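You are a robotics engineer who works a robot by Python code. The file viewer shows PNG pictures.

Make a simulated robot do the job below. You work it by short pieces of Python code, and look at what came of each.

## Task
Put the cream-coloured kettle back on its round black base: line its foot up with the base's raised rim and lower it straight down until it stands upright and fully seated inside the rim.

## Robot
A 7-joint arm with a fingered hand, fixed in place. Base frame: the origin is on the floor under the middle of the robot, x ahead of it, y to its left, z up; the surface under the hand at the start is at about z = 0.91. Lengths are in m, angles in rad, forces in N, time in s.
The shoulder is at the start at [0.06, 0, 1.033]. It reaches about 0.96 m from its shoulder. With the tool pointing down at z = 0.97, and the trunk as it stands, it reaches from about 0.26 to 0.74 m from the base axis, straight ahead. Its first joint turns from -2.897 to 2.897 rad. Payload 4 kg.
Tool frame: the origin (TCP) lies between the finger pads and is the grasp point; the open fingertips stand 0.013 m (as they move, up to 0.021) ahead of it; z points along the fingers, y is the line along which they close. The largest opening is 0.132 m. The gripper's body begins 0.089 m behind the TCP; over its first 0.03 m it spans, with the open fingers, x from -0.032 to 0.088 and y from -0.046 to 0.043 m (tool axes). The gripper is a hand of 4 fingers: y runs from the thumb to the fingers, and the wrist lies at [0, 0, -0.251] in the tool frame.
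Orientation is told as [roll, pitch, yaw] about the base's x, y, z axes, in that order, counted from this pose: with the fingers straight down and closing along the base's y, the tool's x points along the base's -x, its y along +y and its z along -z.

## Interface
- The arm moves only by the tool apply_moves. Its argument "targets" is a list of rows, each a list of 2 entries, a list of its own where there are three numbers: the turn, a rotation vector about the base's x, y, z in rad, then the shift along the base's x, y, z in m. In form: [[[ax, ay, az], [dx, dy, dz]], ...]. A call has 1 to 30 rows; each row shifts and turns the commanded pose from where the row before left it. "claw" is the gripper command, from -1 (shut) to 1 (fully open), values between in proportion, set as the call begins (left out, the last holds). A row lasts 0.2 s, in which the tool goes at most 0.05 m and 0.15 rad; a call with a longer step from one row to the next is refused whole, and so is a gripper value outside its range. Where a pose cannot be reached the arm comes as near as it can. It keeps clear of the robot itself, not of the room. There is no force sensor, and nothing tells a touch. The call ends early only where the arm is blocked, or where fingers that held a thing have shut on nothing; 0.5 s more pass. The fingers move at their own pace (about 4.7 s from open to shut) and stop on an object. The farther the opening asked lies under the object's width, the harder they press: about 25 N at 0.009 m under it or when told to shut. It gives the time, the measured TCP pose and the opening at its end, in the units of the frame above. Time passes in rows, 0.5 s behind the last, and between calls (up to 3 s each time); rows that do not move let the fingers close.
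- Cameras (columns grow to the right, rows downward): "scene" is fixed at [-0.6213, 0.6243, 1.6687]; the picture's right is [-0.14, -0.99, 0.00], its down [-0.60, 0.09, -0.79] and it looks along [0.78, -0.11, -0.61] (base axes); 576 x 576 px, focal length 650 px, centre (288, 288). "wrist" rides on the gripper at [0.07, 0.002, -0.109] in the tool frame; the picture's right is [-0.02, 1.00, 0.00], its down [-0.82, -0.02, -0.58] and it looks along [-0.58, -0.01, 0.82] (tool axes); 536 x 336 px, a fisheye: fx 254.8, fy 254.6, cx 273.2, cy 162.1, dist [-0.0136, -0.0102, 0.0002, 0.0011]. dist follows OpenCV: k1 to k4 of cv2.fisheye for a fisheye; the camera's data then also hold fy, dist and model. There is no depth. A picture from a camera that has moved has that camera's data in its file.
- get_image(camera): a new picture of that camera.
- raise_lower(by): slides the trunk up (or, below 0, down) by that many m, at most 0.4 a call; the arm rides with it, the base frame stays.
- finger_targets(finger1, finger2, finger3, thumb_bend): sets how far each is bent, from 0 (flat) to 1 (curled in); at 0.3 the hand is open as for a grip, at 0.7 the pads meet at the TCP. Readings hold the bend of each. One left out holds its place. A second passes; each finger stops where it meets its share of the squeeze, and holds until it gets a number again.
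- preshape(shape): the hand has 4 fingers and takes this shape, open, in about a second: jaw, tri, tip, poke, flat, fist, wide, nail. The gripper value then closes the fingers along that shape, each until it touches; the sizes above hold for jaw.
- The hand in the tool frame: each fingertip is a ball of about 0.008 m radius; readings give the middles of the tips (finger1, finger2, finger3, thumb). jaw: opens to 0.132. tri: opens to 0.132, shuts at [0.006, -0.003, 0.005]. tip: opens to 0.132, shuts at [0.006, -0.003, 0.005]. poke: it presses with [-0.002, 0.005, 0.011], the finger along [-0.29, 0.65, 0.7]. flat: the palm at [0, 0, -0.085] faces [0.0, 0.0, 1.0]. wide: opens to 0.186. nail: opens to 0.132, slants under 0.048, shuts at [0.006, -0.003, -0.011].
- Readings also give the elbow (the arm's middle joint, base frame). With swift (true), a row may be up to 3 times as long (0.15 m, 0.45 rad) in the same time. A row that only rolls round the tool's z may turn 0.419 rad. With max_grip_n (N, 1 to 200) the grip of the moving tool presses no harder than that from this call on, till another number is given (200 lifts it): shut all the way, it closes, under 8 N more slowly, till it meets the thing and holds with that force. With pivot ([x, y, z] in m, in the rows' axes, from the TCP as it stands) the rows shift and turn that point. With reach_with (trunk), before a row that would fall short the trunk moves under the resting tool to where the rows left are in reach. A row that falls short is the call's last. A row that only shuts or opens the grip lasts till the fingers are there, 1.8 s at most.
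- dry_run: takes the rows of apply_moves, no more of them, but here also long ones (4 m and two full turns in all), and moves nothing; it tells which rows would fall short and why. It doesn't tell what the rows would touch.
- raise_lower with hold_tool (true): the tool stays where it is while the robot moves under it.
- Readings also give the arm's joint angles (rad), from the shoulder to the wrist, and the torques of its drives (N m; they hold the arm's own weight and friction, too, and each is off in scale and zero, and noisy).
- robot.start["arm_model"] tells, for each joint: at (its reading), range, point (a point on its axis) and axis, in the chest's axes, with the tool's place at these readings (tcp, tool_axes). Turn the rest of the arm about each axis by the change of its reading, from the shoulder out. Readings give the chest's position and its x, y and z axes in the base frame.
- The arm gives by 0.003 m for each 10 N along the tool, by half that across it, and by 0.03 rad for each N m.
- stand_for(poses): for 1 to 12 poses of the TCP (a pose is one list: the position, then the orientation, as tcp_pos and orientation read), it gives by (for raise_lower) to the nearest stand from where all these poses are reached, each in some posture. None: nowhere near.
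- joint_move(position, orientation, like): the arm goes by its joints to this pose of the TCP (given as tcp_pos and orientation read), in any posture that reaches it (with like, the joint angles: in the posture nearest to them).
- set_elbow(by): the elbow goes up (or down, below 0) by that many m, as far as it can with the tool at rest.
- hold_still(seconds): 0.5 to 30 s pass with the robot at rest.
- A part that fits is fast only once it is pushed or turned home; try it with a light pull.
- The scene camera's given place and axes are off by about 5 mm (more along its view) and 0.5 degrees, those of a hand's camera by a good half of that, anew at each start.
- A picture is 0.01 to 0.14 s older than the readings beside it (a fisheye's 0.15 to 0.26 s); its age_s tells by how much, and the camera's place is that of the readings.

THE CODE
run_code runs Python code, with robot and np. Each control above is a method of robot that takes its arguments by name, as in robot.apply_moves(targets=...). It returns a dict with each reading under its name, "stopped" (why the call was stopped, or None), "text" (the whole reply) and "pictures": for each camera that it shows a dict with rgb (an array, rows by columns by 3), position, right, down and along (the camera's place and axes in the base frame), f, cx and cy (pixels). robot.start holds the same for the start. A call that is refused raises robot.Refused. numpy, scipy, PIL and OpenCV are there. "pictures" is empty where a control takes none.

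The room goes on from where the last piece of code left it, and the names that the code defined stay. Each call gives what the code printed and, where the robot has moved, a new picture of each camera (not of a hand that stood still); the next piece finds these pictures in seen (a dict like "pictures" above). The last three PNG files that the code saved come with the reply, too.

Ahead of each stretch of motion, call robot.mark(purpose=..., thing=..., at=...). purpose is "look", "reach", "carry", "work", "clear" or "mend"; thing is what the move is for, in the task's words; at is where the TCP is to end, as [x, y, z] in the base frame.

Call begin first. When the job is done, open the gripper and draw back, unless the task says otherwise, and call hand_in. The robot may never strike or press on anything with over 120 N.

Request:
begin()

```text
The code runs in /workdir/runs/start0.
t: 0.0
tcp_pos: [-0.1843, 0.4529, 1.1119]
orientation: [0.001, 0.0, -0.002]
finger_gap: 0.1317
shape: jaw
bend: [0.3, 0.3, 0.3, 0.3]
fingertips: [[0.0178, 0.0742, 0.0052], [-0.0176, 0.0743, 0.0053], [-0.018, -0.0738, 0.0048], [0.0186, -0.0735, 0.0056]]
joint angles: [-1.627, 0.48, 0.696, 1.257, -0.3, 1.508, 0.714]
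joint torques: [-0.53, -14.23, 1.97, -5.77, 0.13, -0.11, -0.01]
elbow: [0.0241, 0.1919, 1.3513]
trunk travel left (down, up): [-0.478, 0.112]
chest position: [0.0002, 0.0004, 1.0324]
chest axes: [[1.0, 0.0, 0.0], [0.0, 1.0, -0.0001], [0.0, 0.0001, 1.0]]
at 0 s; pictures: scene, wrist
```

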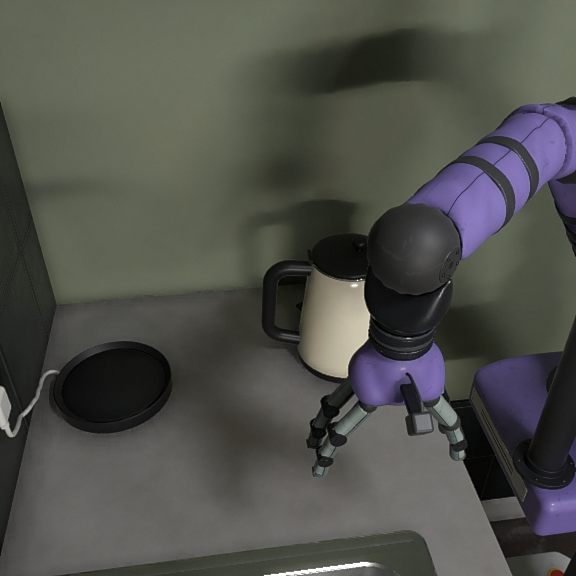

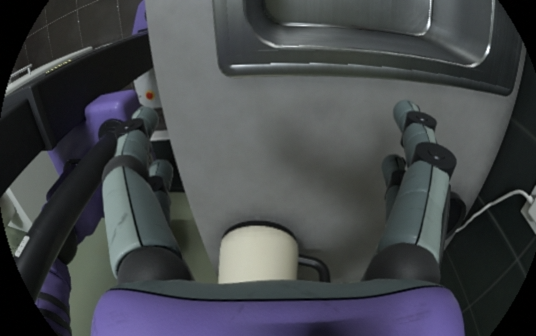

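```python
from PIL import Image
import cv2
S=robot.start
print(S.keys())
for k,v in S['pictures'].items():
    print(k,{a:b for a,b in v.items() if a!='rgb'})
print(S['arm_model'])
sc=S['pictures']['scene']; wr=S['pictures']['wrist']
def crop(p,x0,y0,x1,y1,s,name,gamma=1.0):
    im=p['rgb'][y0:y1,x0:x1]
    im=(255*(im/255.)**gamma).astype(np.uint8)
    im=cv2.resize(im,None,fx=s,fy=s,interpolation=cv2.INTER_CUBIC)
    Image.fromarray(im).save(name)
crop(sc,240,210,400,400,6,'a.png',0.7)
crop(sc,30,320,200,450,6,'b.png',0.5)
crop(wr,0,0,536,336,2,'c.png',0.7)
```

```text
dict_keys(['stopped', 'text', 't', 'tcp_pos', 'orientation', 'finger_gap', 'shape', 'bend', 'fingertips', 'joint angles', 'joint torques', 'elbow', 'trunk travel left (down, up)', 'chest position', 'chest axes', 'pictures', 'arm_model'])
scene {'position': array([-0.6213,  0.6243,  1.6687]), 'right': array([-0.1429, -0.9897,  0.    ]), 'down': array([-0.6038,  0.0872, -0.7924]), 'along': array([ 0.7842, -0.1133, -0.61  ]), 'f': 649.8, 'cx': 288.0, 'cy': 288.0, 'age_s': 0.096}
wrist {'position': array([-0.2538,  0.4559,  1.2208]), 'right': array([0.0263, 0.9997, 0.0013]), 'down': array([ 0.8159, -0.0223,  0.5778]), 'along': array([ 0.5776, -0.0143, -0.8162]), 'f': 254.8, 'cx': 273.2, 'cy': 162.1, 'fy': 254.6, 'dist': array([-0.0136, -0.0102,  0.0002,  0.0011]), 'model': 'fisheye', 'age_s': 0.198}
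{'at': [-1.6263, 0.47927, 0.69656, 1.25646, -0.30089, 1.50831, 0.71401], 'range': [[-2.86234, 2.86234], [-1.46608, 2.05949], [-2.56563, 2.56563], [0.03491, 2.56563], [-2.86234, 2.86234], [-2.00713, 2.00713], [-3.00197, 3.00197]], 'point': [[0.06, -0.0001, -0.1654], [0.06, -0.0001, 0.0002], [0.0571, 0.0509, 0.0986], [0.0251, 0.1942, 0.3149], [-0.037, 0.283, 0.3441], [-0.1837, 0.4525, 0.3302], [-0.1837, 0.4526, 0.2602]], 'axis': [[0.0, 0.0001, -1.0], [-0.9985, -0.0554, 0.0], [-0.0256, 0.4604, 0.8874], [-0.7343, -0.6109, 0.2958], [-0.653, 0.7548, -0.062], [-0.7563, -0.6542, 0.0], [-0.0004, 0.0004, -1.0]], 'slides': [False, False, False, False, False, False, False], 'tcp': [-0.1838, 0.4526, 0.0788], 'tool_axes': [[-1.0, 0.0009, 0.0004], [0.0009, 1.0, 0.0004], [-0.0004, 0.0004, -1.0]]}
at 0 s; pictures: a.png, b.png, c.png
```

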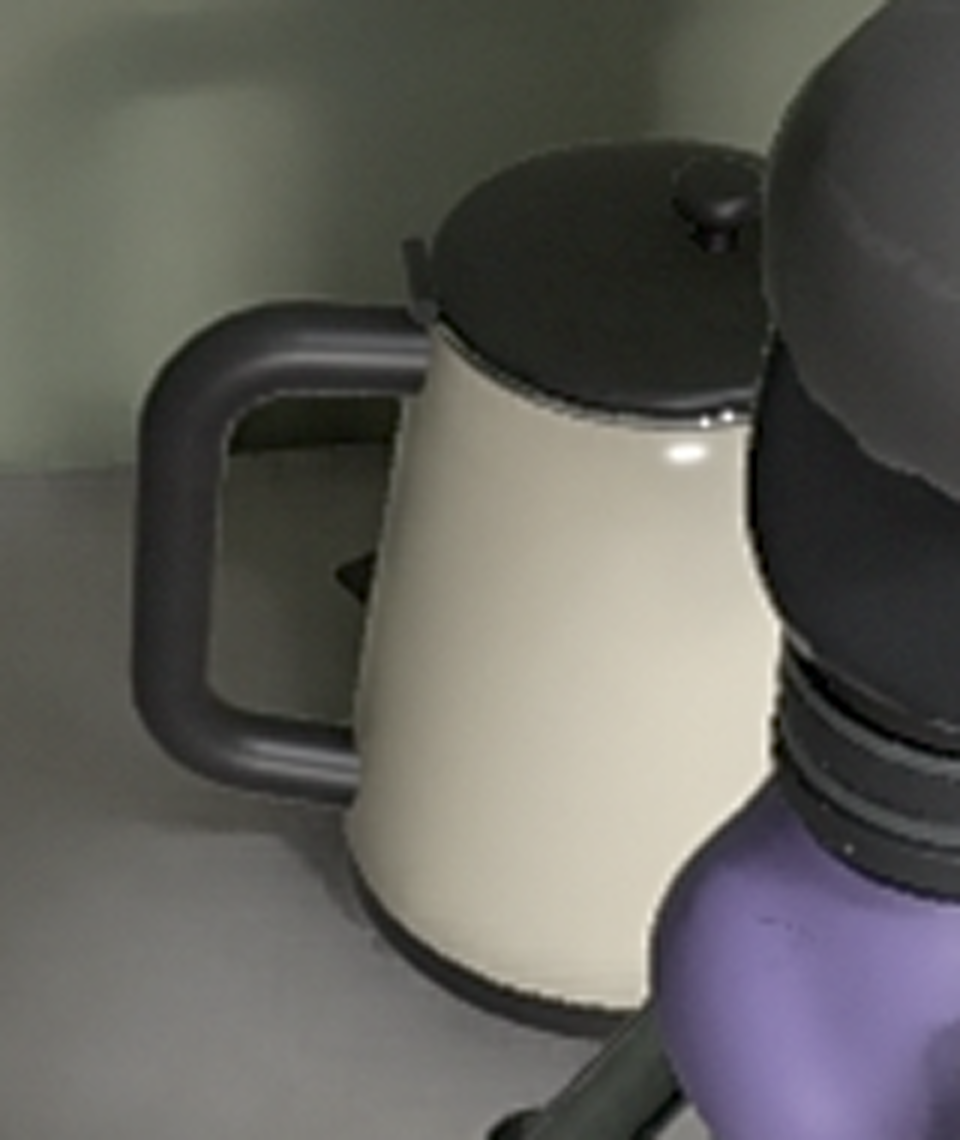

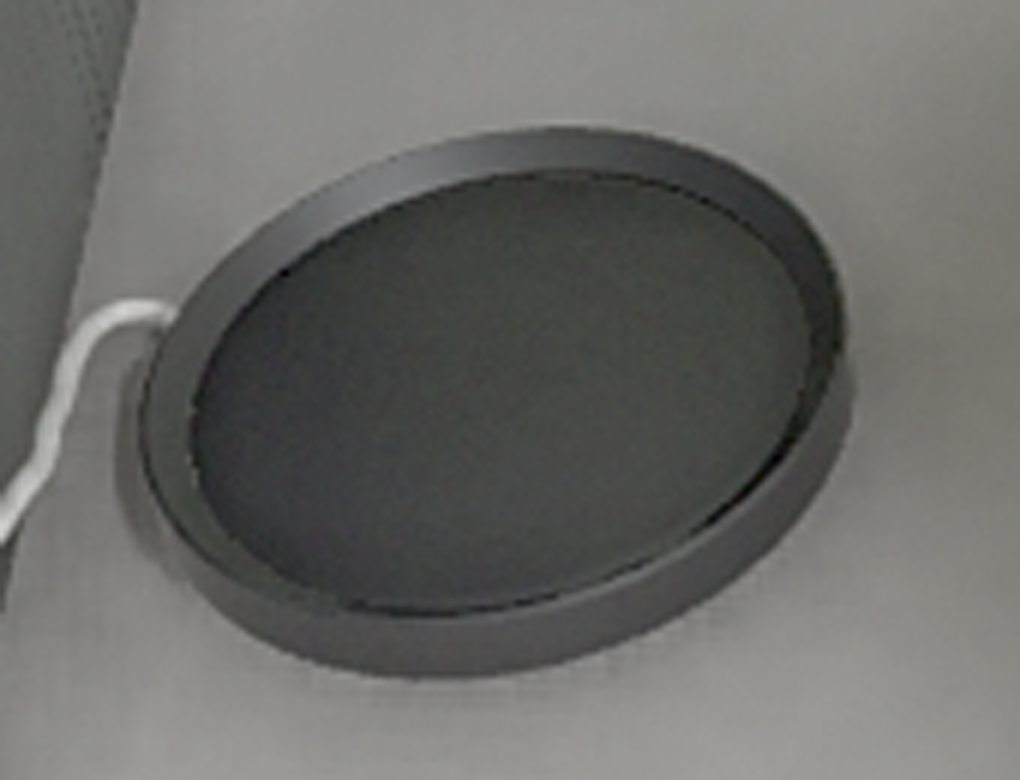

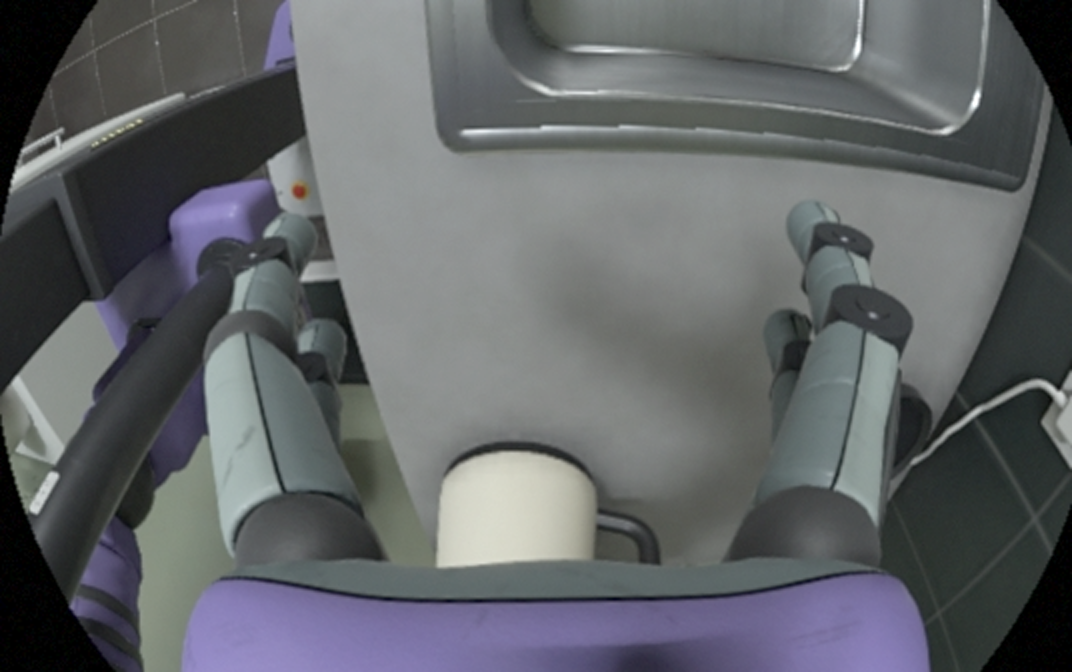

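```python
from scipy.optimize import least_squares
from scipy.spatial.transform import Rotation as Rot
def ray(p,u,v):
    if p.get('model')=='fisheye':
        x=(u-p['cx'])/p['f']; y=(v-p['cy'])/p['fy']; td=np.hypot(x,y); k=p['dist']; t=td
        for _ in range(20):
            t=td/(1+k[0]*t**2+k[1]*t**4+k[2]*t**6+k[3]*t**8)
        s=np.sin(t)/max(td,1e-9)
        d=x*s*p['right']+y*s*p['down']+np.cos(t)*p['along']
    else:
        d=(u-p['cx'])/p['f']*p['right']+(v-p['cy'])/p['f']*p['down']+p['along']
    return d/np.linalg.norm(d)
def proj(p,P):
    P=np.atleast_2d(P)-p['position']
    x=P@p['right'];y=P@p['down'];z=P@p['along']
    if p.get('model')=='fisheye':
        r=np.hypot(x,y);t=np.arctan2(r,z);k=p['dist']
        td=t*(1+k[0]*t**2+k[1]*t**4+k[2]*t**6+k[3]*t**8)
        return np.c_[p['cx']+p['f']*td*x/r,p['cy']+p['fy']*td*y/r]
    return np.c_[p['cx']+p['f']*x/z,p['cy']+p['f']*y/z]
def onz(p,u,v,z):
    d=ray(p,u,v); return p['position']+d*(z-p['position'][2])/d[2]
np.set_printoptions(precision=4,suppress=True)
def A(u,v): return (240+(u+.5)/6-.5,210+(v+.5)/6-.5)
def B(u,v): return (30+(u+.5)/6-.5,320+(v+.5)/6-.5)
def C(u,v): return ((u+.5)/2-.5,(v+.5)/2-.5)
def circ(P):
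    P=np.array(P)[:,:2]
    r=least_squares(lambda q:np.hypot(*(P-q[:2]).T)-q[2],[*P.mean(0),.07]); return r.x,np.abs(r.fun).max()
rim=[(143,420),(180,315),(280,213),(400,155),(560,125),(700,150),(800,220),(845,330),(820,430),(720,535),(600,595),(450,618),(300,598),(190,525)]
for z in (0.92,0.93,0.94): print('rim',z,circ([onz(sc,*B(*p),z) for p in rim]))
bot=[(190,585),(300,655),(450,681),(600,655),(720,595),(820,490),(853,400)]
print('bot',circ([onz(sc,*B(*p),.91) for p in bot]))
inn=[(190,440),(220,345),(300,260),(420,195),(560,170),(700,195),(780,260),(812,350),(210,520),(300,590)]
for z in (0.915,0.92,0.93):print('inn',z,circ([onz(sc,*B(*p),z) for p in inn]))
kf=[(352,880),(380,935),(440,985),(520,1022),(600,1038)]
print('kfoot',circ([onz(sc,*A(*p),.91) for p in kf]))
kw=[(447,468),(470,449),(520,441),(560,449),(590,472)]
print('kfoot w',[onz(wr,*C(*p),.91) for p in kw],circ([onz(wr,*C(*p),.91) for p in kw]))
for n,p in dict(corner=(57,305),wall=(255,288),wall2=(20,460),edge=(500,560),edge2=(465,470)).items(): print(n,onz(sc,*p,.91))
lid=[(430,270),(460,200),(540,153),(640,138),(740,150),(450,330),(540,390),(650,415),(740,412)]
for z in (1.06,1.08,1.1,1.12): print('lid',z,circ([onz(sc,*A(*p),z) for p in lid]))
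```

```text
rim 0.92 (array([0.1449, 0.7957, 0.091 ]), np.float64(0.0023229072450124816))
rim 0.93 (array([0.1347, 0.7934, 0.0898]), np.float64(0.0022918813703157875))
rim 0.94 (array([0.1245, 0.7911, 0.0886]), np.float64(0.002260855495371056))
bot (array([0.1333, 0.794 , 0.0902]), np.float64(0.0010815286017187287))
inn 0.915 (array([0.1414, 0.7955, 0.0811]), np.float64(0.0008415353700210321))
inn 0.92 (array([0.1363, 0.7943, 0.0806]), np.float64(0.0008359526754637692))
inn 0.93 (array([0.1262, 0.7921, 0.0795]), np.float64(0.0008247872868280409))
kfoot (array([0.1696, 0.4165, 0.077 ]), np.float64(0.00039264145363883396))
kfoot w [array([0.1362, 0.3477, 0.91  ]), array([0.1067, 0.3748, 0.91  ]), array([0.0955, 0.4225, 0.91  ]), array([0.1077, 0.4589, 0.91  ]), array([0.1441, 0.488 , 0.91  ])] (array([0.1723, 0.416 , 0.0774]), np.float64(0.00024367458416496568))
corner [0.3641 0.914  0.91  ]
wall [0.3631 0.5459 0.91  ]
wall2 [0.0111 0.9186 0.91  ]
edge [-0.2307  0.3023  0.91  ]
edge2 [-0.0959  0.2974  0.91  ]
lid 1.06 (array([0.2353, 0.3958, 0.0665]), np.float64(0.001092705734186114))
lid 1.08 (array([0.2071, 0.4033, 0.0643]), np.float64(0.0010568028018104053))
lid 1.1 (array([0.179 , 0.4108, 0.0621]), np.float64(0.0010208998689727952))
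lid 1.12 (array([0.1508, 0.4183, 0.06  ]), np.float64(0.0009849969363320277))
at 0 s; pictures: none, as the robot has not moved
```

```python
K=np.array([0.171,0.416,0.91])
def onplane(p,u,v,az,K=K):
    e=np.array([np.cos(az),np.sin(az),0]); n=np.array([-e[1],e[0],0])
    d=ray(p,u,v); P=p['position']+d*((K-p['position'])@n)/(d@n)
    return np.array([(P-K)@e,P[2]])
for azd in (60,70,75,80,85,90,100):
    az=np.radians(azd)
    print(azd,'scene',[onplane(sc,*A(*p),az) for p in [(420,350),(300,346),(180,460),(170,670),(270,757),(350,767)]])
    print('    wrist',[onplane(wr,*C(*p),az) for p in [(598,519),(620,521),(640,532),(649,558)]])
crop(wr,200,200,350,300,7,'c.png',0.7)
crop(sc,255,240,335,350,9,'a.png',0.5)
```

```text
60 scene [array([0.0631, 1.0643]), array([0.0973, 1.0565]), array([0.1332, 1.0077]), array([0.1378, 0.9293]), array([0.1065, 0.9058]), array([0.0814, 0.9102])]
    wrist [array([0.0957, 0.918 ]), array([0.1254, 0.9127]), array([0.1522, 0.9209]), array([0.1601, 0.954 ])]
70 scene [array([0.0603, 1.0723]), array([0.0923, 1.0689]), array([0.1255, 1.0259]), array([0.1297, 0.9504]), array([0.1009, 0.9227]), array([0.0775, 0.9231])]
    wrist [array([0.0864, 0.9298]), array([0.1119, 0.9281]), array([0.1343, 0.939 ]), array([0.1409, 0.9708])]
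75 scene [array([0.0597, 1.0761]), array([0.091 , 1.0747]), array([0.1233, 1.0344]), array([0.1274, 0.9602]), array([0.0994, 0.9306]), array([0.0766, 0.9292])]
    wrist [array([0.0833, 0.9349]), array([0.1073, 0.9347]), array([0.1283, 0.9466]), array([0.1344, 0.9779])]
80 scene [array([0.0595, 1.0799]), array([0.0905, 1.0805]), array([0.1221, 1.0427]), array([0.1261, 0.9697]), array([0.0987, 0.9383]), array([0.0762, 0.9352])]
    wrist [array([0.0811, 0.9397]), array([0.1039, 0.9409]), array([0.1236, 0.9536]), array([0.1294, 0.9844])]
85 scene [array([0.0598, 1.0836]), array([0.0906, 1.0861]), array([0.1219, 1.0508]), array([0.1258, 0.979 ]), array([0.0987, 0.946 ]), array([0.0764, 0.9412])]
    wrist [array([0.0795, 0.9443]), array([0.1014, 0.9467]), array([0.1202, 0.9602]), array([0.1256, 0.9905])]
90 scene [array([0.0605, 1.0875]), array([0.0914, 1.0919]), array([0.1226, 1.059 ]), array([0.1265, 0.9885]), array([0.0995, 0.9538]), array([0.0772, 0.9473])]
    wrist [array([0.0785, 0.9487]), array([0.0998, 0.9523]), array([0.1178, 0.9665]), array([0.123 , 0.9963])]
100 scene [array([0.0635, 1.0956]), array([0.0953, 1.1039]), array([0.1269, 1.0759]), array([0.1308, 1.008 ]), array([0.1036, 0.97  ]), array([0.0808, 0.96  ])]
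    wrist [array([0.0785, 0.9574]), array([0.0988, 0.9631]), array([0.1159, 0.9785]), array([0.1207, 1.0074])]
at 0 s; pictures: c.png, a.png
```

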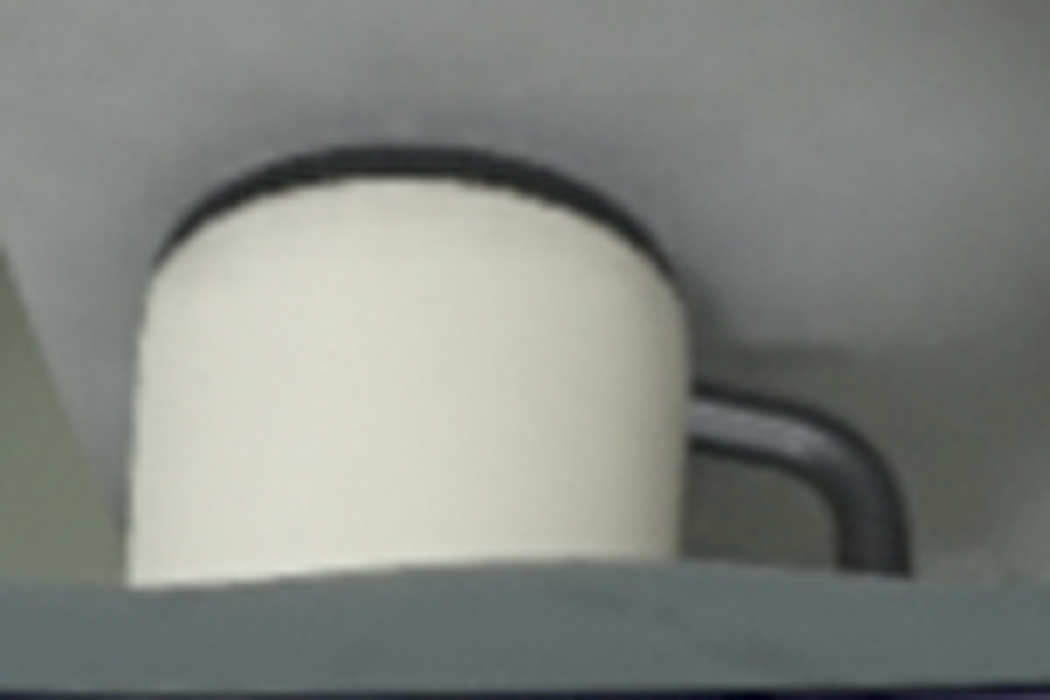

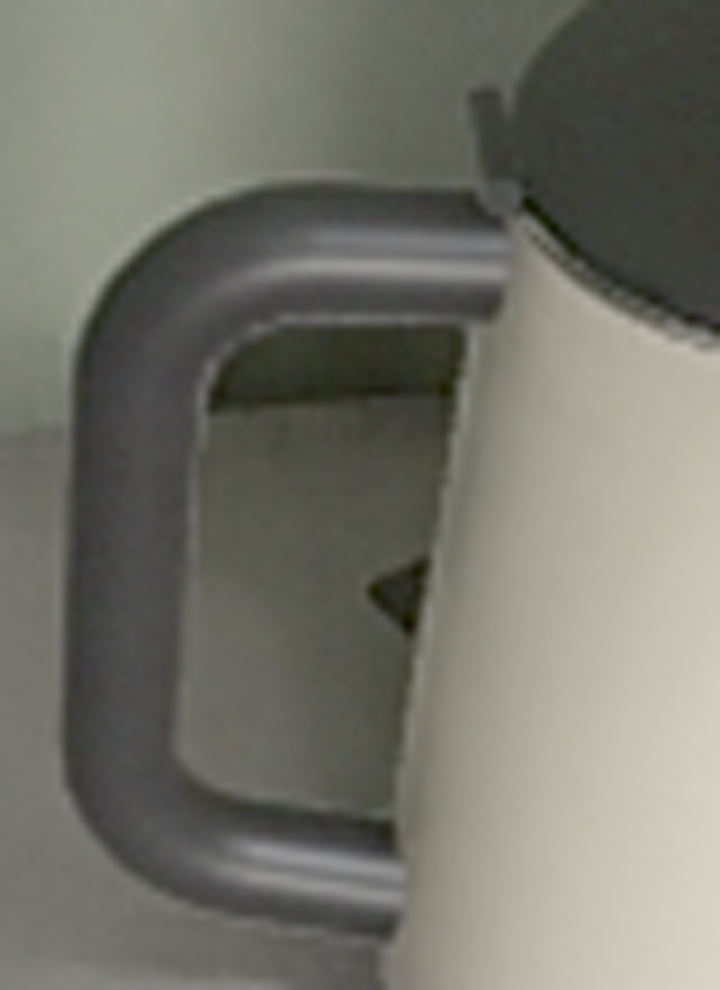

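```python
R0=np.diag([-1.,1,-1])
def Rof(o): return Rot.from_euler('xyz',o).as_matrix()@R0
def oof(R): return Rot.from_matrix(R@R0.T).as_euler('xyz')
T=np.array(S['tcp_pos']);R=Rof(S['orientation'])
def ontoolx(p,u,v,x,T,R):
    d=R.T@ray(p,u,v);o=R.T@(p['position']-T);return o+d*(x-o[0])/d[0]
for n,p,x in [('tip1',(808,222),.018),('dip',(842,239),.028),('pip',(872,314),.030),('mcp',(805,560),.018),('tip2',(783,328),-.018),('tipT',(296,232),.018),('dipT',(262,252),.028),('pipT',(250,350),.018),('mcpT',(308,560),.018)]:
    print(n,ontoolx(wr,*C(*p),x,T,R))
tips=np.array(S['fingertips'])
print('tips in scene',proj(sc,T+tips@R.T)); print('tips in wrist',proj(wr,T+tips@R.T)*2+.5)
for z in (0.93,0.94,0.95,0.97,1.0):
    P=onz(sc,*A(338,575),z);print('lever',z,P,np.hypot(*(P-K)[:2]),np.degrees(np.arctan2(*(P-K)[1::-1])))
def ony(p,u,v,y):
    d=ray(p,u,v); return p['position']+d*(y-p['position'][1])/d[1]
def tri(obs):
    Aa=np.zeros((3,3));b=np.zeros(3)
    for p,u,v in obs:
        d=ray(p,u,v);M=np.eye(3)-np.outer(d,d);Aa+=M;b+=M@p['position']
    P=np.linalg.solve(Aa,b);return P,[np.linalg.norm(proj(p,P)[0]-[u,v]) for p,u,v in obs]
print('plug',ony(sc,3,388,.9),ony(sc,8,425,.9),tri([(sc,6,428),(wr,*C(1060,398))]))
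print('cord',onz(sc,50,372,.92),onz(sc,58,373,.92))
crop(sc,290,330,480,490,5,'a.png',0.7)
crop(sc,0,350,80,450,9,'b.png',0.7)
```

```text
tip1 [0.018  0.0745 0.0109]
dip [ 0.028   0.0655 -0.0205]
pip [ 0.03    0.0534 -0.0519]
mcp [ 0.018   0.0318 -0.0846]
tip2 [-0.018   0.0746  0.0104]
tipT [ 0.018  -0.0687  0.0114]
dipT [ 0.028  -0.0594 -0.021 ]
pipT [ 0.018  -0.0546 -0.0425]
mcpT [ 0.018  -0.0266 -0.0835]
tips in scene [[322.4908 462.7639]
 [316.487  436.4458]
 [446.814  421.2006]
 [457.754  447.7535]]
tips in wrist [[815.5983 231.4059]
 [788.3218 336.7131]
 [304.8073 348.1767]
 [272.7013 240.6418]]
lever 0.93 [0.2754 0.4803 0.93  ] 0.1226530422359539 31.63739998533591
lever 0.94 [0.2633 0.4823 0.94  ] 0.11362402679763658 35.68833647766508
lever 0.95 [0.2511 0.4842 0.95  ] 0.1052586727966981 40.41011574875528
lever 0.97 [0.2269 0.4881 0.97  ] 0.09123749107169542 52.2413924803509
lever 1.0 [0.1905 0.494  1.    ] 0.08036791911912193 75.99444817020213
plug [0.0007 0.9    1.0649] [-0.0239  0.9     1.0225] (array([-0.0429,  0.8933,  1.0432]), [np.float64(2.8689232337717505), np.float64(2.0351281571281934)])
cord [0.1758 0.898  0.92  ] [0.1716 0.8849 0.92  ]
at 0 s; pictures: a.png, b.png
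```

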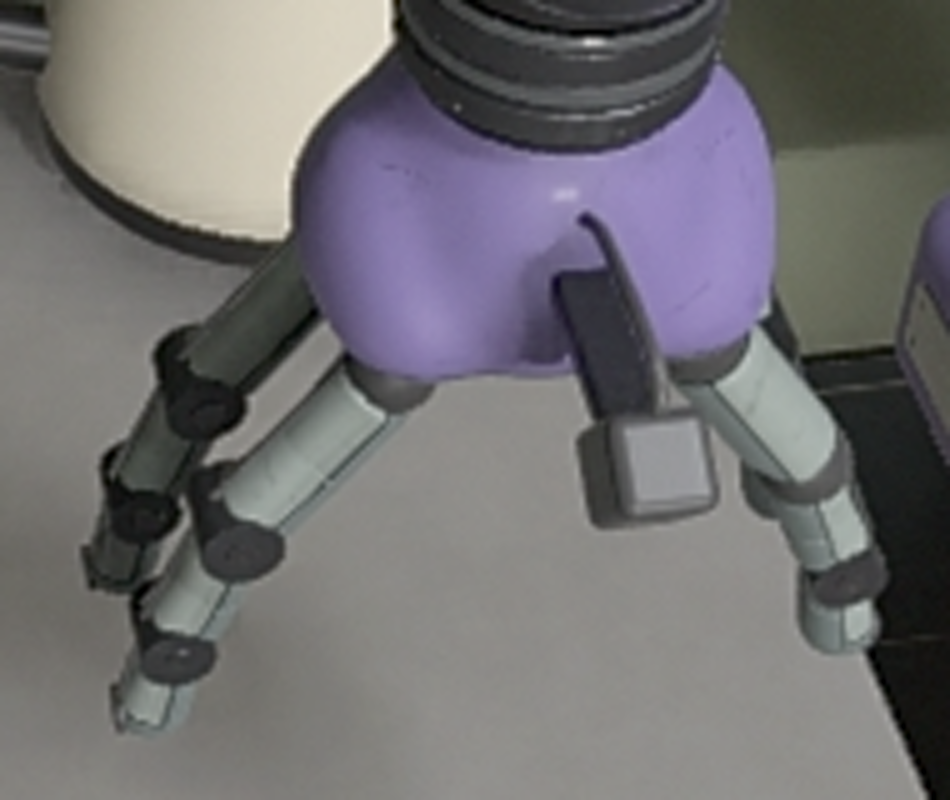

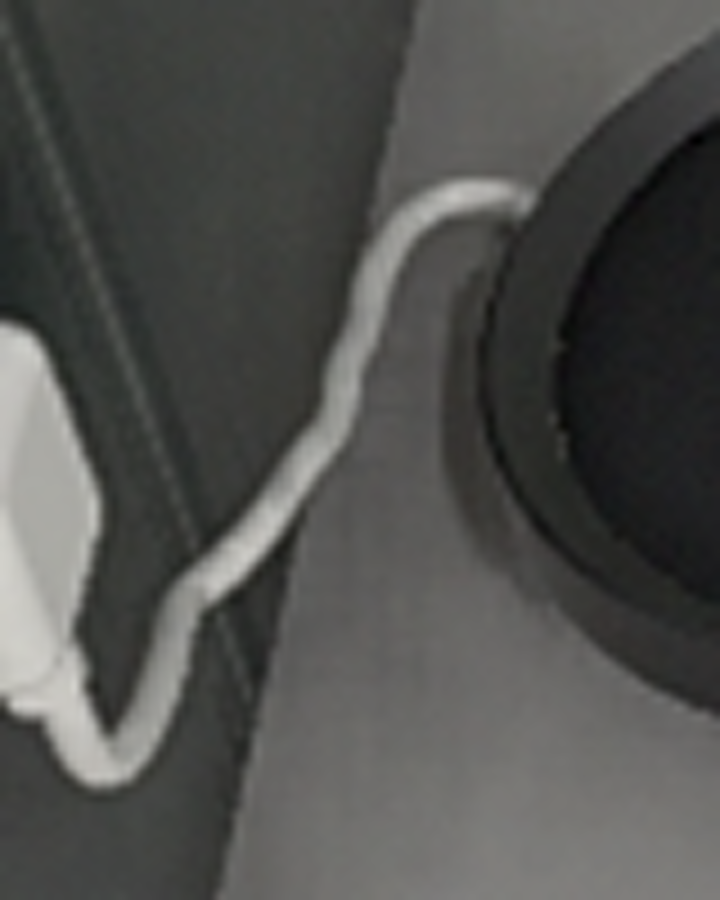

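```python
def avg(cam,n=6):
    ps=[robot.get_image(camera=cam)['pictures'][cam] for _ in range(n)]
    p=dict(ps[-1]);p['rgb']=np.mean([q['rgb'].astype(float) for q in ps],0).round().astype(np.uint8);return p
def D(u,v): return (255+(u+.5)/9-.5,240+(v+.5)/9-.5)
az=np.radians(84)
outer=[(470,189),(400,186),(320,180),(260,186),(200,210),(150,245),(105,300),(78,365),(70,450),(65,600),(62,760),(85,835),(150,890),(250,922),(380,938)]
inner=[(465,322),(380,318),(290,317),(245,330),(210,365),(198,420),(190,550),(180,700),(178,760),(200,795),(260,808),(390,820)]
print('outer',np.array([onplane(sc,*D(*p),az) for p in outer]).T)
print('inner',np.array([onplane(sc,*D(*p),az) for p in inner]).T)
def Rgr(az,tau):
    e=np.array([np.cos(az),np.sin(az),0]);up=np.array([0,0,1.])
    z=-np.sin(tau)*e-np.cos(tau)*up;x=np.cos(tau)*e-np.sin(tau)*up
    return np.c_[x,np.cross(z,x),z]
def er(az): return np.array([np.cos(az),np.sin(az),0])
Bc=np.array([0.134,0.794,0.922])
def row(T0,Ra,T1,Rb): return [Rot.from_matrix(Rb@Ra.T).as_rotvec().tolist(),(np.array(T1)-T0).tolist()]
for taud in (10,15,20,25,30):
  for azp in (240,264):
    tau=np.radians(taud)
    G=K+.103*er(az)+[0,0,.16];Rg=Rgr(az,tau)
    P=Bc+.103*er(np.radians(azp))+[0,0,.16];Rp=Rgr(np.radians(azp),tau)
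    poses=[(G-.07*Rg[:,2],Rg),(G,Rg),(G+[0,0,.05],Rg),(P+[0,0,.04],Rp),(P,Rp),(P-.07*Rp[:,2],Rp)]
    r=robot.stand_for(poses=[list(map(float,[*a,*oof(b)])) for a,b in poses])
    print(taud,azp,r['text'])
```

```text
outer [[0.0643 0.0762 0.0897 0.0999 0.1101 0.1187 0.1266 0.1315 0.1334 0.1351
  0.1365 0.1328 0.121  0.1025 0.0781]
 [1.0969 1.0978 1.0994 1.0985 1.0938 1.0867 1.0753 1.0615 1.043  1.0092
  0.9716 0.9533 0.9393 0.9306 0.9257]]
inner [[0.0646 0.0793 0.0948 0.1026 0.1087 0.1109 0.1126 0.1148 0.1154 0.1115
  0.1005 0.0765]
 [1.0688 1.0701 1.0708 1.0682 1.0608 1.0489 1.0199 0.9852 0.9709 0.9623
  0.9588 0.955 ]]
10 240 by: None
10 264 by: None
15 240 by: None
15 264 by: None
20 240 by: None
20 264 by: None
25 240 by: None
25 264 by: None
30 240 by: None
30 264 by: None
at 0 s; pictures: scene, wrist
```

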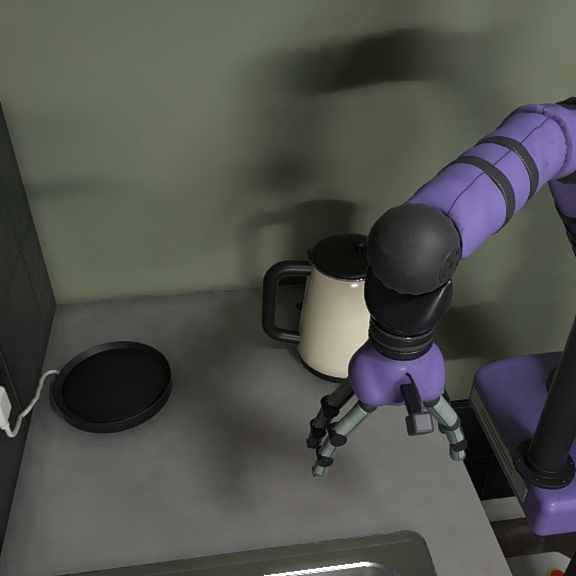

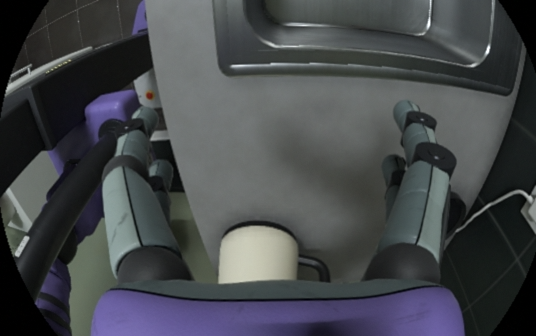

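```python
AM=S['arm_model'];q0=np.array(AM['at']);rng=np.array(AM['range']);pts=np.array(AM['point']);axs=np.array(AM['axis'])
def fk(q,cz=1.0324):
    Rr=np.eye(3);t=np.zeros(3);J=[]
    for i in range(7):
        J.append(Rr@pts[i]+t+[0,0,cz])
        Ri=Rot.from_rotvec(axs[i]/np.linalg.norm(axs[i])*(q[i]-q0[i])).as_matrix()
        t=t+Rr@(pts[i]-Ri@pts[i]);Rr=Rr@Ri
    return Rr@np.array(AM['tcp'])+t+[0,0,cz],Rr@np.array(AM['tool_axes']).T,np.array(J)
for q4 in (0.035,.1,.2,.3,.4,.5,.6,.8,1.0,1.256):
    q=q0.copy();q[3]=q4;J=fk(q)[2];print(q4,np.linalg.norm(J[5]-J[1]))
def ik(Tt,Rt,qs,cz=1.0324):
    def f(q):
        a,b,_=fk(q,cz);return np.r_[(a-Tt)*10,Rot.from_matrix(b@Rt.T).as_rotvec()*3,(q-qs)*.01]
    r=least_squares(f,np.clip(qs,rng[:,0]+1e-3,rng[:,1]-1e-3),bounds=(rng[:,0],rng[:,1]));return r.x,np.linalg.norm(r.fun[:3])/10
for taud in (15,20,25):
    tau=np.radians(taud);azp=264
    G=K+.103*er(az)+[0,0,.16];Rg=Rgr(az,tau)
    P=Bc+.103*er(np.radians(azp))+[0,0,.16];Rp=Rgr(np.radians(azp),tau)
    poses=[(G-.05*Rg[:,2],Rg),(G,Rg),(G+[0,0,.04],Rg),(P+[0,0,.03],Rp),(P,Rp),(P-.07*Rp[:,2],Rp)]
    q=q0.copy();q[6]=1.8
    for i,(a,b) in enumerate(poses):
        if i==3:q[6]-=3.14
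        q,e=ik(a,b,q,1.14)
        print(taud,i,a,q,round(e,4),round(np.linalg.norm(a-.251*b[:,2]-[.06,0,1.14]),3),robot.stand_for(poses=[list(map(float,[*a,*oof(b)]))])['text'])
```

```text
0.035 0.7011673630214963
0.1 0.7028391878895492
0.2 0.7039658469092281
0.3 0.7033383623237309
0.4 0.7009583170193737
0.5 0.6968317153487538
0.6 0.6909689696673407
0.8 0.6740985866314382
1.0 0.6505175067559473
1.256 0.6109292638285051
15 0 [0.1831 0.5313 1.1183] [-1.1352  0.783   0.4657  1.0125 -0.3097  1.6725  1.6353] 0.0 0.649 by: 0.1
15 1 [0.1818 0.5184 1.07  ] [-1.1034  0.769   0.4639  1.1928 -0.3104  1.5136  1.6568] 0.0 0.621 by: 0.1
15 2 [0.1818 0.5184 1.11  ] [-1.1101  0.7427  0.4707  1.1156 -0.3004  1.6129  1.6435] 0.0 0.634 by: 0.1
15 3 [0.1232 0.6916 1.112 ] [-1.2903  0.8593  0.46    0.8834 -0.3939  1.203  -1.3825] 0.0 0.665 by: 0.1
15 4 [0.1232 0.6916 1.082 ] [-1.2807  0.869   0.4534  0.9581 -0.4015  1.1226 -1.3655] 0.0 0.656 by: 0.1
15 5 [0.1213 0.6735 1.1496] [-1.2742  0.7831  0.4731  0.9149 -0.3764  1.2479 -1.3831] 0.0 0.661 by: 0.1
20 0 [0.1836 0.5354 1.117 ] [-1.1754  0.8842  0.4685  0.8414 -0.3392  1.8273  1.6265] 0.0 0.67 by: None
20 1 [0.1818 0.5184 1.07  ] [-1.1272  0.8428  0.4721  1.0755 -0.3296  1.6466  1.6571] 0.0 0.64 by: 0.1
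20 2 [0.1818 0.5184 1.11  ] [-1.1374  0.8198  0.4773  0.9932 -0.3227  1.7469  1.6434] 0.0 0.651 by: 0.1
20 3 [0.1232 0.6916 1.112 ] [-1.243   0.7872  0.4896  1.0532 -0.4281  1.035  -1.3347] 0.0 0.643 by: 0.1
20 4 [0.1232 0.6916 1.082 ] [-1.2393  0.8036  0.4781  1.1146 -0.4407  0.96   -1.3157] 0.0 0.634 by: 0.1
20 5 [0.1207 0.6678 1.1478] [-1.2141  0.6929  0.5084  1.1188 -0.4018  1.0636 -1.3355] 0.0 0.633 by: 0.1
25 0 [0.184  0.5395 1.1153] [-1.2268  1.008   0.4729  0.6188 -0.3824  2.005   1.6015] 0.0 0.689 by: None
25 1 [0.1818 0.5184 1.07  ] [-1.152   0.9229  0.4854  0.9476 -0.3548  1.7835  1.6553] 0.0 0.657 by: 0.1
25 2 [0.1818 0.5184 1.11  ] [-1.1666  0.904   0.4886  0.8571 -0.3514  1.8864  1.6396] 0.0 0.668 by: None
25 3 [0.1232 0.6916 1.112 ] [-1.2007  0.7303  0.5163  1.1951 -0.4748  0.8792 -1.2799] 0.0 0.621 by: 0.1
25 4 [0.1232 0.6916 1.082 ] [-1.2032  0.751   0.4984  1.2483 -0.4931  0.807  -1.2564] 0.0 0.612 by: 0.1
25 5 [0.1201 0.6621 1.1454] [-1.1602  0.6217  0.5412  1.2873 -0.4395  0.894  -1.2832] 0.0 0.605 by: 0.1
at 0 s; pictures: scene, wrist
```

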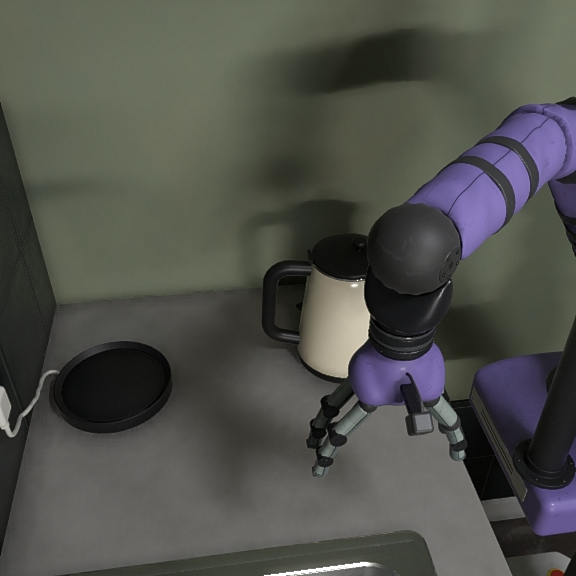

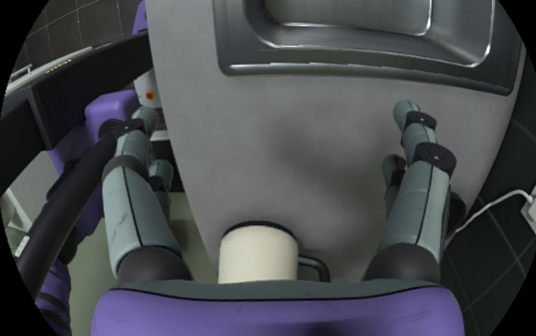

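```python
from scipy.spatial.transform import Slerp
def rows_from(Tc,Rc,poses):
    out=[]
    for a,b in poses:
        out.append(row(Tc,Rc,a,b));Tc,Rc=np.array(a),b
    return out
def ease(n,f=0.25):
    t=(np.arange(n)+.5)/n;v=np.minimum(1,np.minimum(t,1-t)/f);return np.cumsum(v)/v.sum()
def mx(rows): return max(np.linalg.norm(r[0]) for r in rows),max(np.linalg.norm(r[1]) for r in rows)
tau=np.radians(20);az=np.radians(84)
PRE=K+.128*er(az);PRE[2]=1.126
robot.mark(purpose="reach",thing="kettle handle",at=(K+.11*er(az)+[0,0,.153]).tolist())
r=robot.raise_lower(by=0.11);print(r['text'])
Tc=np.array(r['tcp_pos']);Rc=Rof(r['orientation'])
poses=[]
for s in ease(16):
    p=Tc+(PRE-Tc)*s;p[2]=Tc[2]+(PRE[2]-Tc[2])*s**1.6
    poses.append((p,Rgr(np.pi+(az-np.pi)*s,tau*s)))
rows=rows_from(Tc,Rc,poses);print(mx(rows))
print(robot.dry_run(targets=rows)['text'])
```

```text
t: 1.9
tcp_pos: [-0.183, 0.453, 1.2194]
orientation: [0.001, 0.0, -0.002]
finger_gap: 0.1317
shape: jaw
bend: [0.3, 0.3, 0.3, 0.3]
fingertips: [[0.0178, 0.0742, 0.0052], [-0.0176, 0.0743, 0.0053], [-0.018, -0.0738, 0.0048], [0.0186, -0.0735, 0.0056]]
joint angles: [-1.627, 0.478, 0.693, 1.258, -0.298, 1.506, 0.712]
joint torques: [-0.57, -14.75, 2.12, -5.94, 0.18, -0.04, -0.06]
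elbow: [0.0263, 0.1927, 1.4562]
trunk travel left (down, up): [-0.588, 0.002]
chest position: [0.001, 0.0006, 1.1424]
chest axes: [[1.0, 0.0, 0.0], [0.0, 1.0, -0.0002], [0.0, 0.0002, 1.0]]
(np.float64(0.14261942086049453), np.float64(0.03333235769735884))
every row is in reach
fingertips at the last pose, as now bent (base frame): [[0.259, 0.55, 1.117], [0.255, 0.517, 1.129], [0.108, 0.532, 1.13], [0.111, 0.566, 1.117]]
at 2 s; pictures: scene, wrist
```

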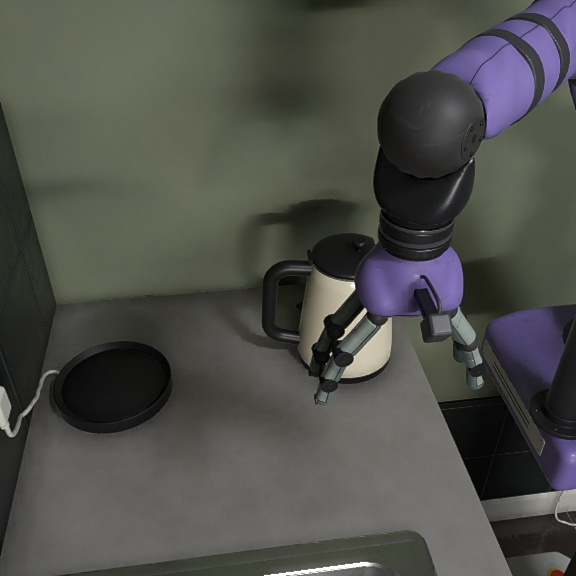

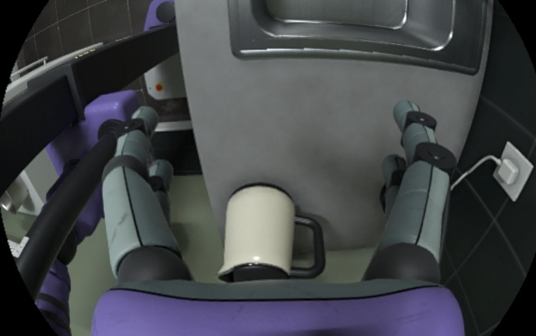

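```python
sc1=avg('scene');wr1=avg('wrist');r1=r
def hline(n=60):
    a=np.linspace(np.pi/2,0,10);b=np.linspace(0,-np.pi/2,10)
    return np.r_[[[.06,1.083],[.08,1.084]],np.c_[.095+.0265*np.cos(a),1.058+.0265*np.sin(a)],[[.1235,1.02]],np.c_[.1+.0255*np.cos(b),.97+.0255*np.sin(b)],[[.077,.941]]]
def kmodel(K,az,Rk=np.eye(3)):
    t=np.linspace(0,2*np.pi,73);c=lambda r,z:np.c_[r*np.cos(t),r*np.sin(t),z+0*t]
    h=hline();H=h[:,:1]*er(az)+np.c_[0*h,h[:,1]-.91]
    return [K+x@Rk.T for x in (c(.077,0),c(.0615,.195),H)]
def overlay(p,curves,box,s,name,gamma=.7):
    x0,y0,x1,y1=box
    im=(255*(p['rgb'][y0:y1,x0:x1]/255.)**gamma).astype(np.uint8)
    im=np.ascontiguousarray(cv2.resize(im,None,fx=s,fy=s,interpolation=cv2.INTER_CUBIC))
    cols=[(255,0,0),(0,255,0),(255,255,0),(0,255,255),(255,0,255),(0,128,255)]
    for i,c in enumerate(curves):
        uv=(proj(p,c)-[x0,y0]+.5)*s-.5
        if len(uv)==1: cv2.circle(im,tuple(int(v) for v in uv[0].round()),3,cols[i%6],-1)
        else: cv2.polylines(im,[(uv*16).astype(np.int32)],False,cols[i%6],1,cv2.LINE_AA,4)
    Image.fromarray(im).save(name)
overlay(wr1,kmodel(K,az),(200,170,350,300),7,'c.png')
overlay(sc1,kmodel(K,az),(240,210,410,400),5,'a.png')
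```

```text
at 2 s; pictures: c.png, a.png
```

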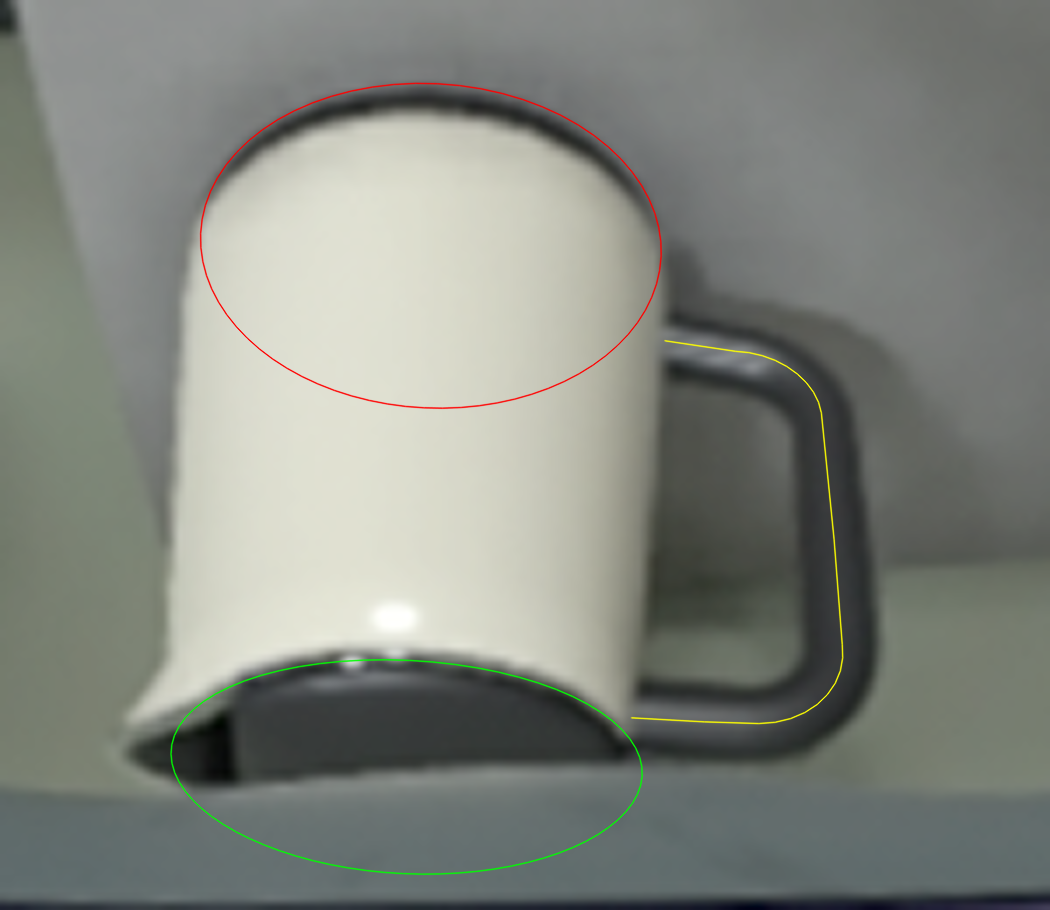

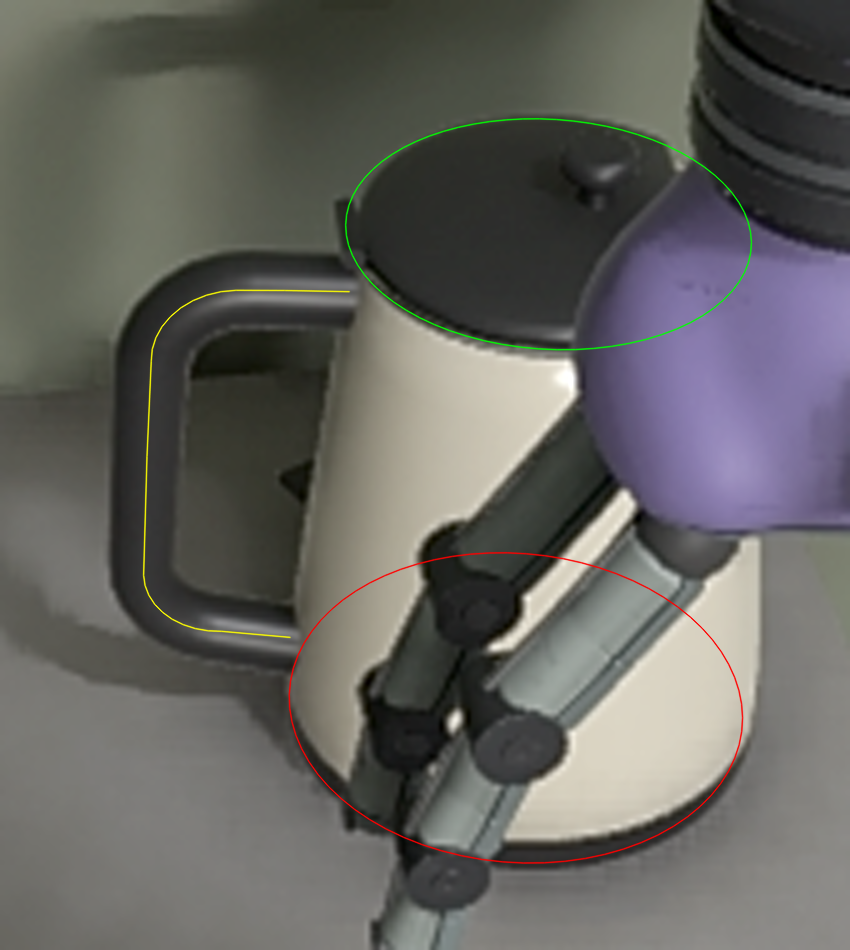

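```python
r=robot.apply_moves(targets=rows,claw=-0.2);print(r['text'],r['stopped'])
Tc,Rc=poses[-1];print(Tc,oof(Rc))
```

```text
t: 5.5
tcp_pos: [0.1845, 0.544, 1.1287]
orientation: [0.002, -0.352, -1.677]
finger_gap: 0.0517
shape: jaw
bend: [0.54, 0.54, 0.54, 0.54]
fingertips: [[0.0186, 0.0339, 0.0061], [-0.0177, 0.0343, 0.0067], [-0.0182, -0.034, 0.0063], [0.0186, -0.0352, 0.0055]]
joint angles: [-1.292, 0.894, 0.199, 0.74, -0.171, 1.868, 1.527]
joint torques: [-0.97, -21.08, 0.18, -5.38, -0.01, 0.16, 0.0]
elbow: [0.14, 0.2988, 1.3438]
joints allow a turn about the tool's z of: [1.571, -4.712]
trunk travel left (down, up): [-0.588, 0.002]
chest position: [0.001, 0.0004, 1.1423]
chest axes: [[1.0, 0.0, 0.0], [0.0, 1.0, -0.0001], [0.0, 0.0001, 1.0]] None
[0.1844 0.5433 1.126 ] [ 0.     -0.3491 -1.6755]
at 5 s; pictures: scene, wrist
```

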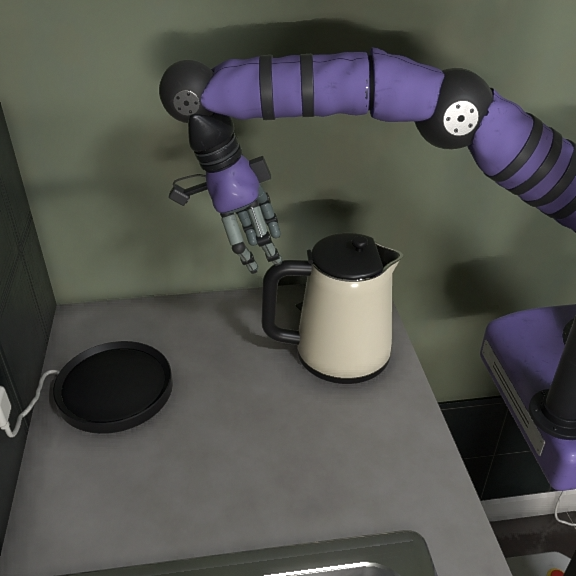

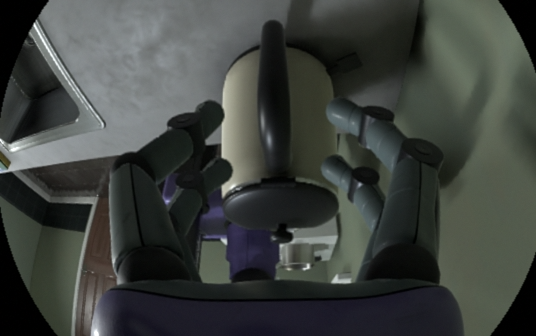

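```python
sc2=avg('scene');wr2=avg('wrist');r2=r
T=np.array(r['tcp_pos']);R=Rof(r['orientation']);tips=np.array(r['fingertips'])
tp=[x[None] for x in T+tips@R.T]
overlay(wr2,kmodel(K,az)+tp,(100,0,450,300),3,'c.png',.55)
overlay(sc2,kmodel(K,az)+tp,(200,190,420,400),5,'a.png',.6)
crop(wr2,200,0,380,260,5,'b.png',.5)
print(robot.get_image(camera='scene')['text'])
```

```text
taken
at 5 s; pictures: c.png, a.png, b.png
```

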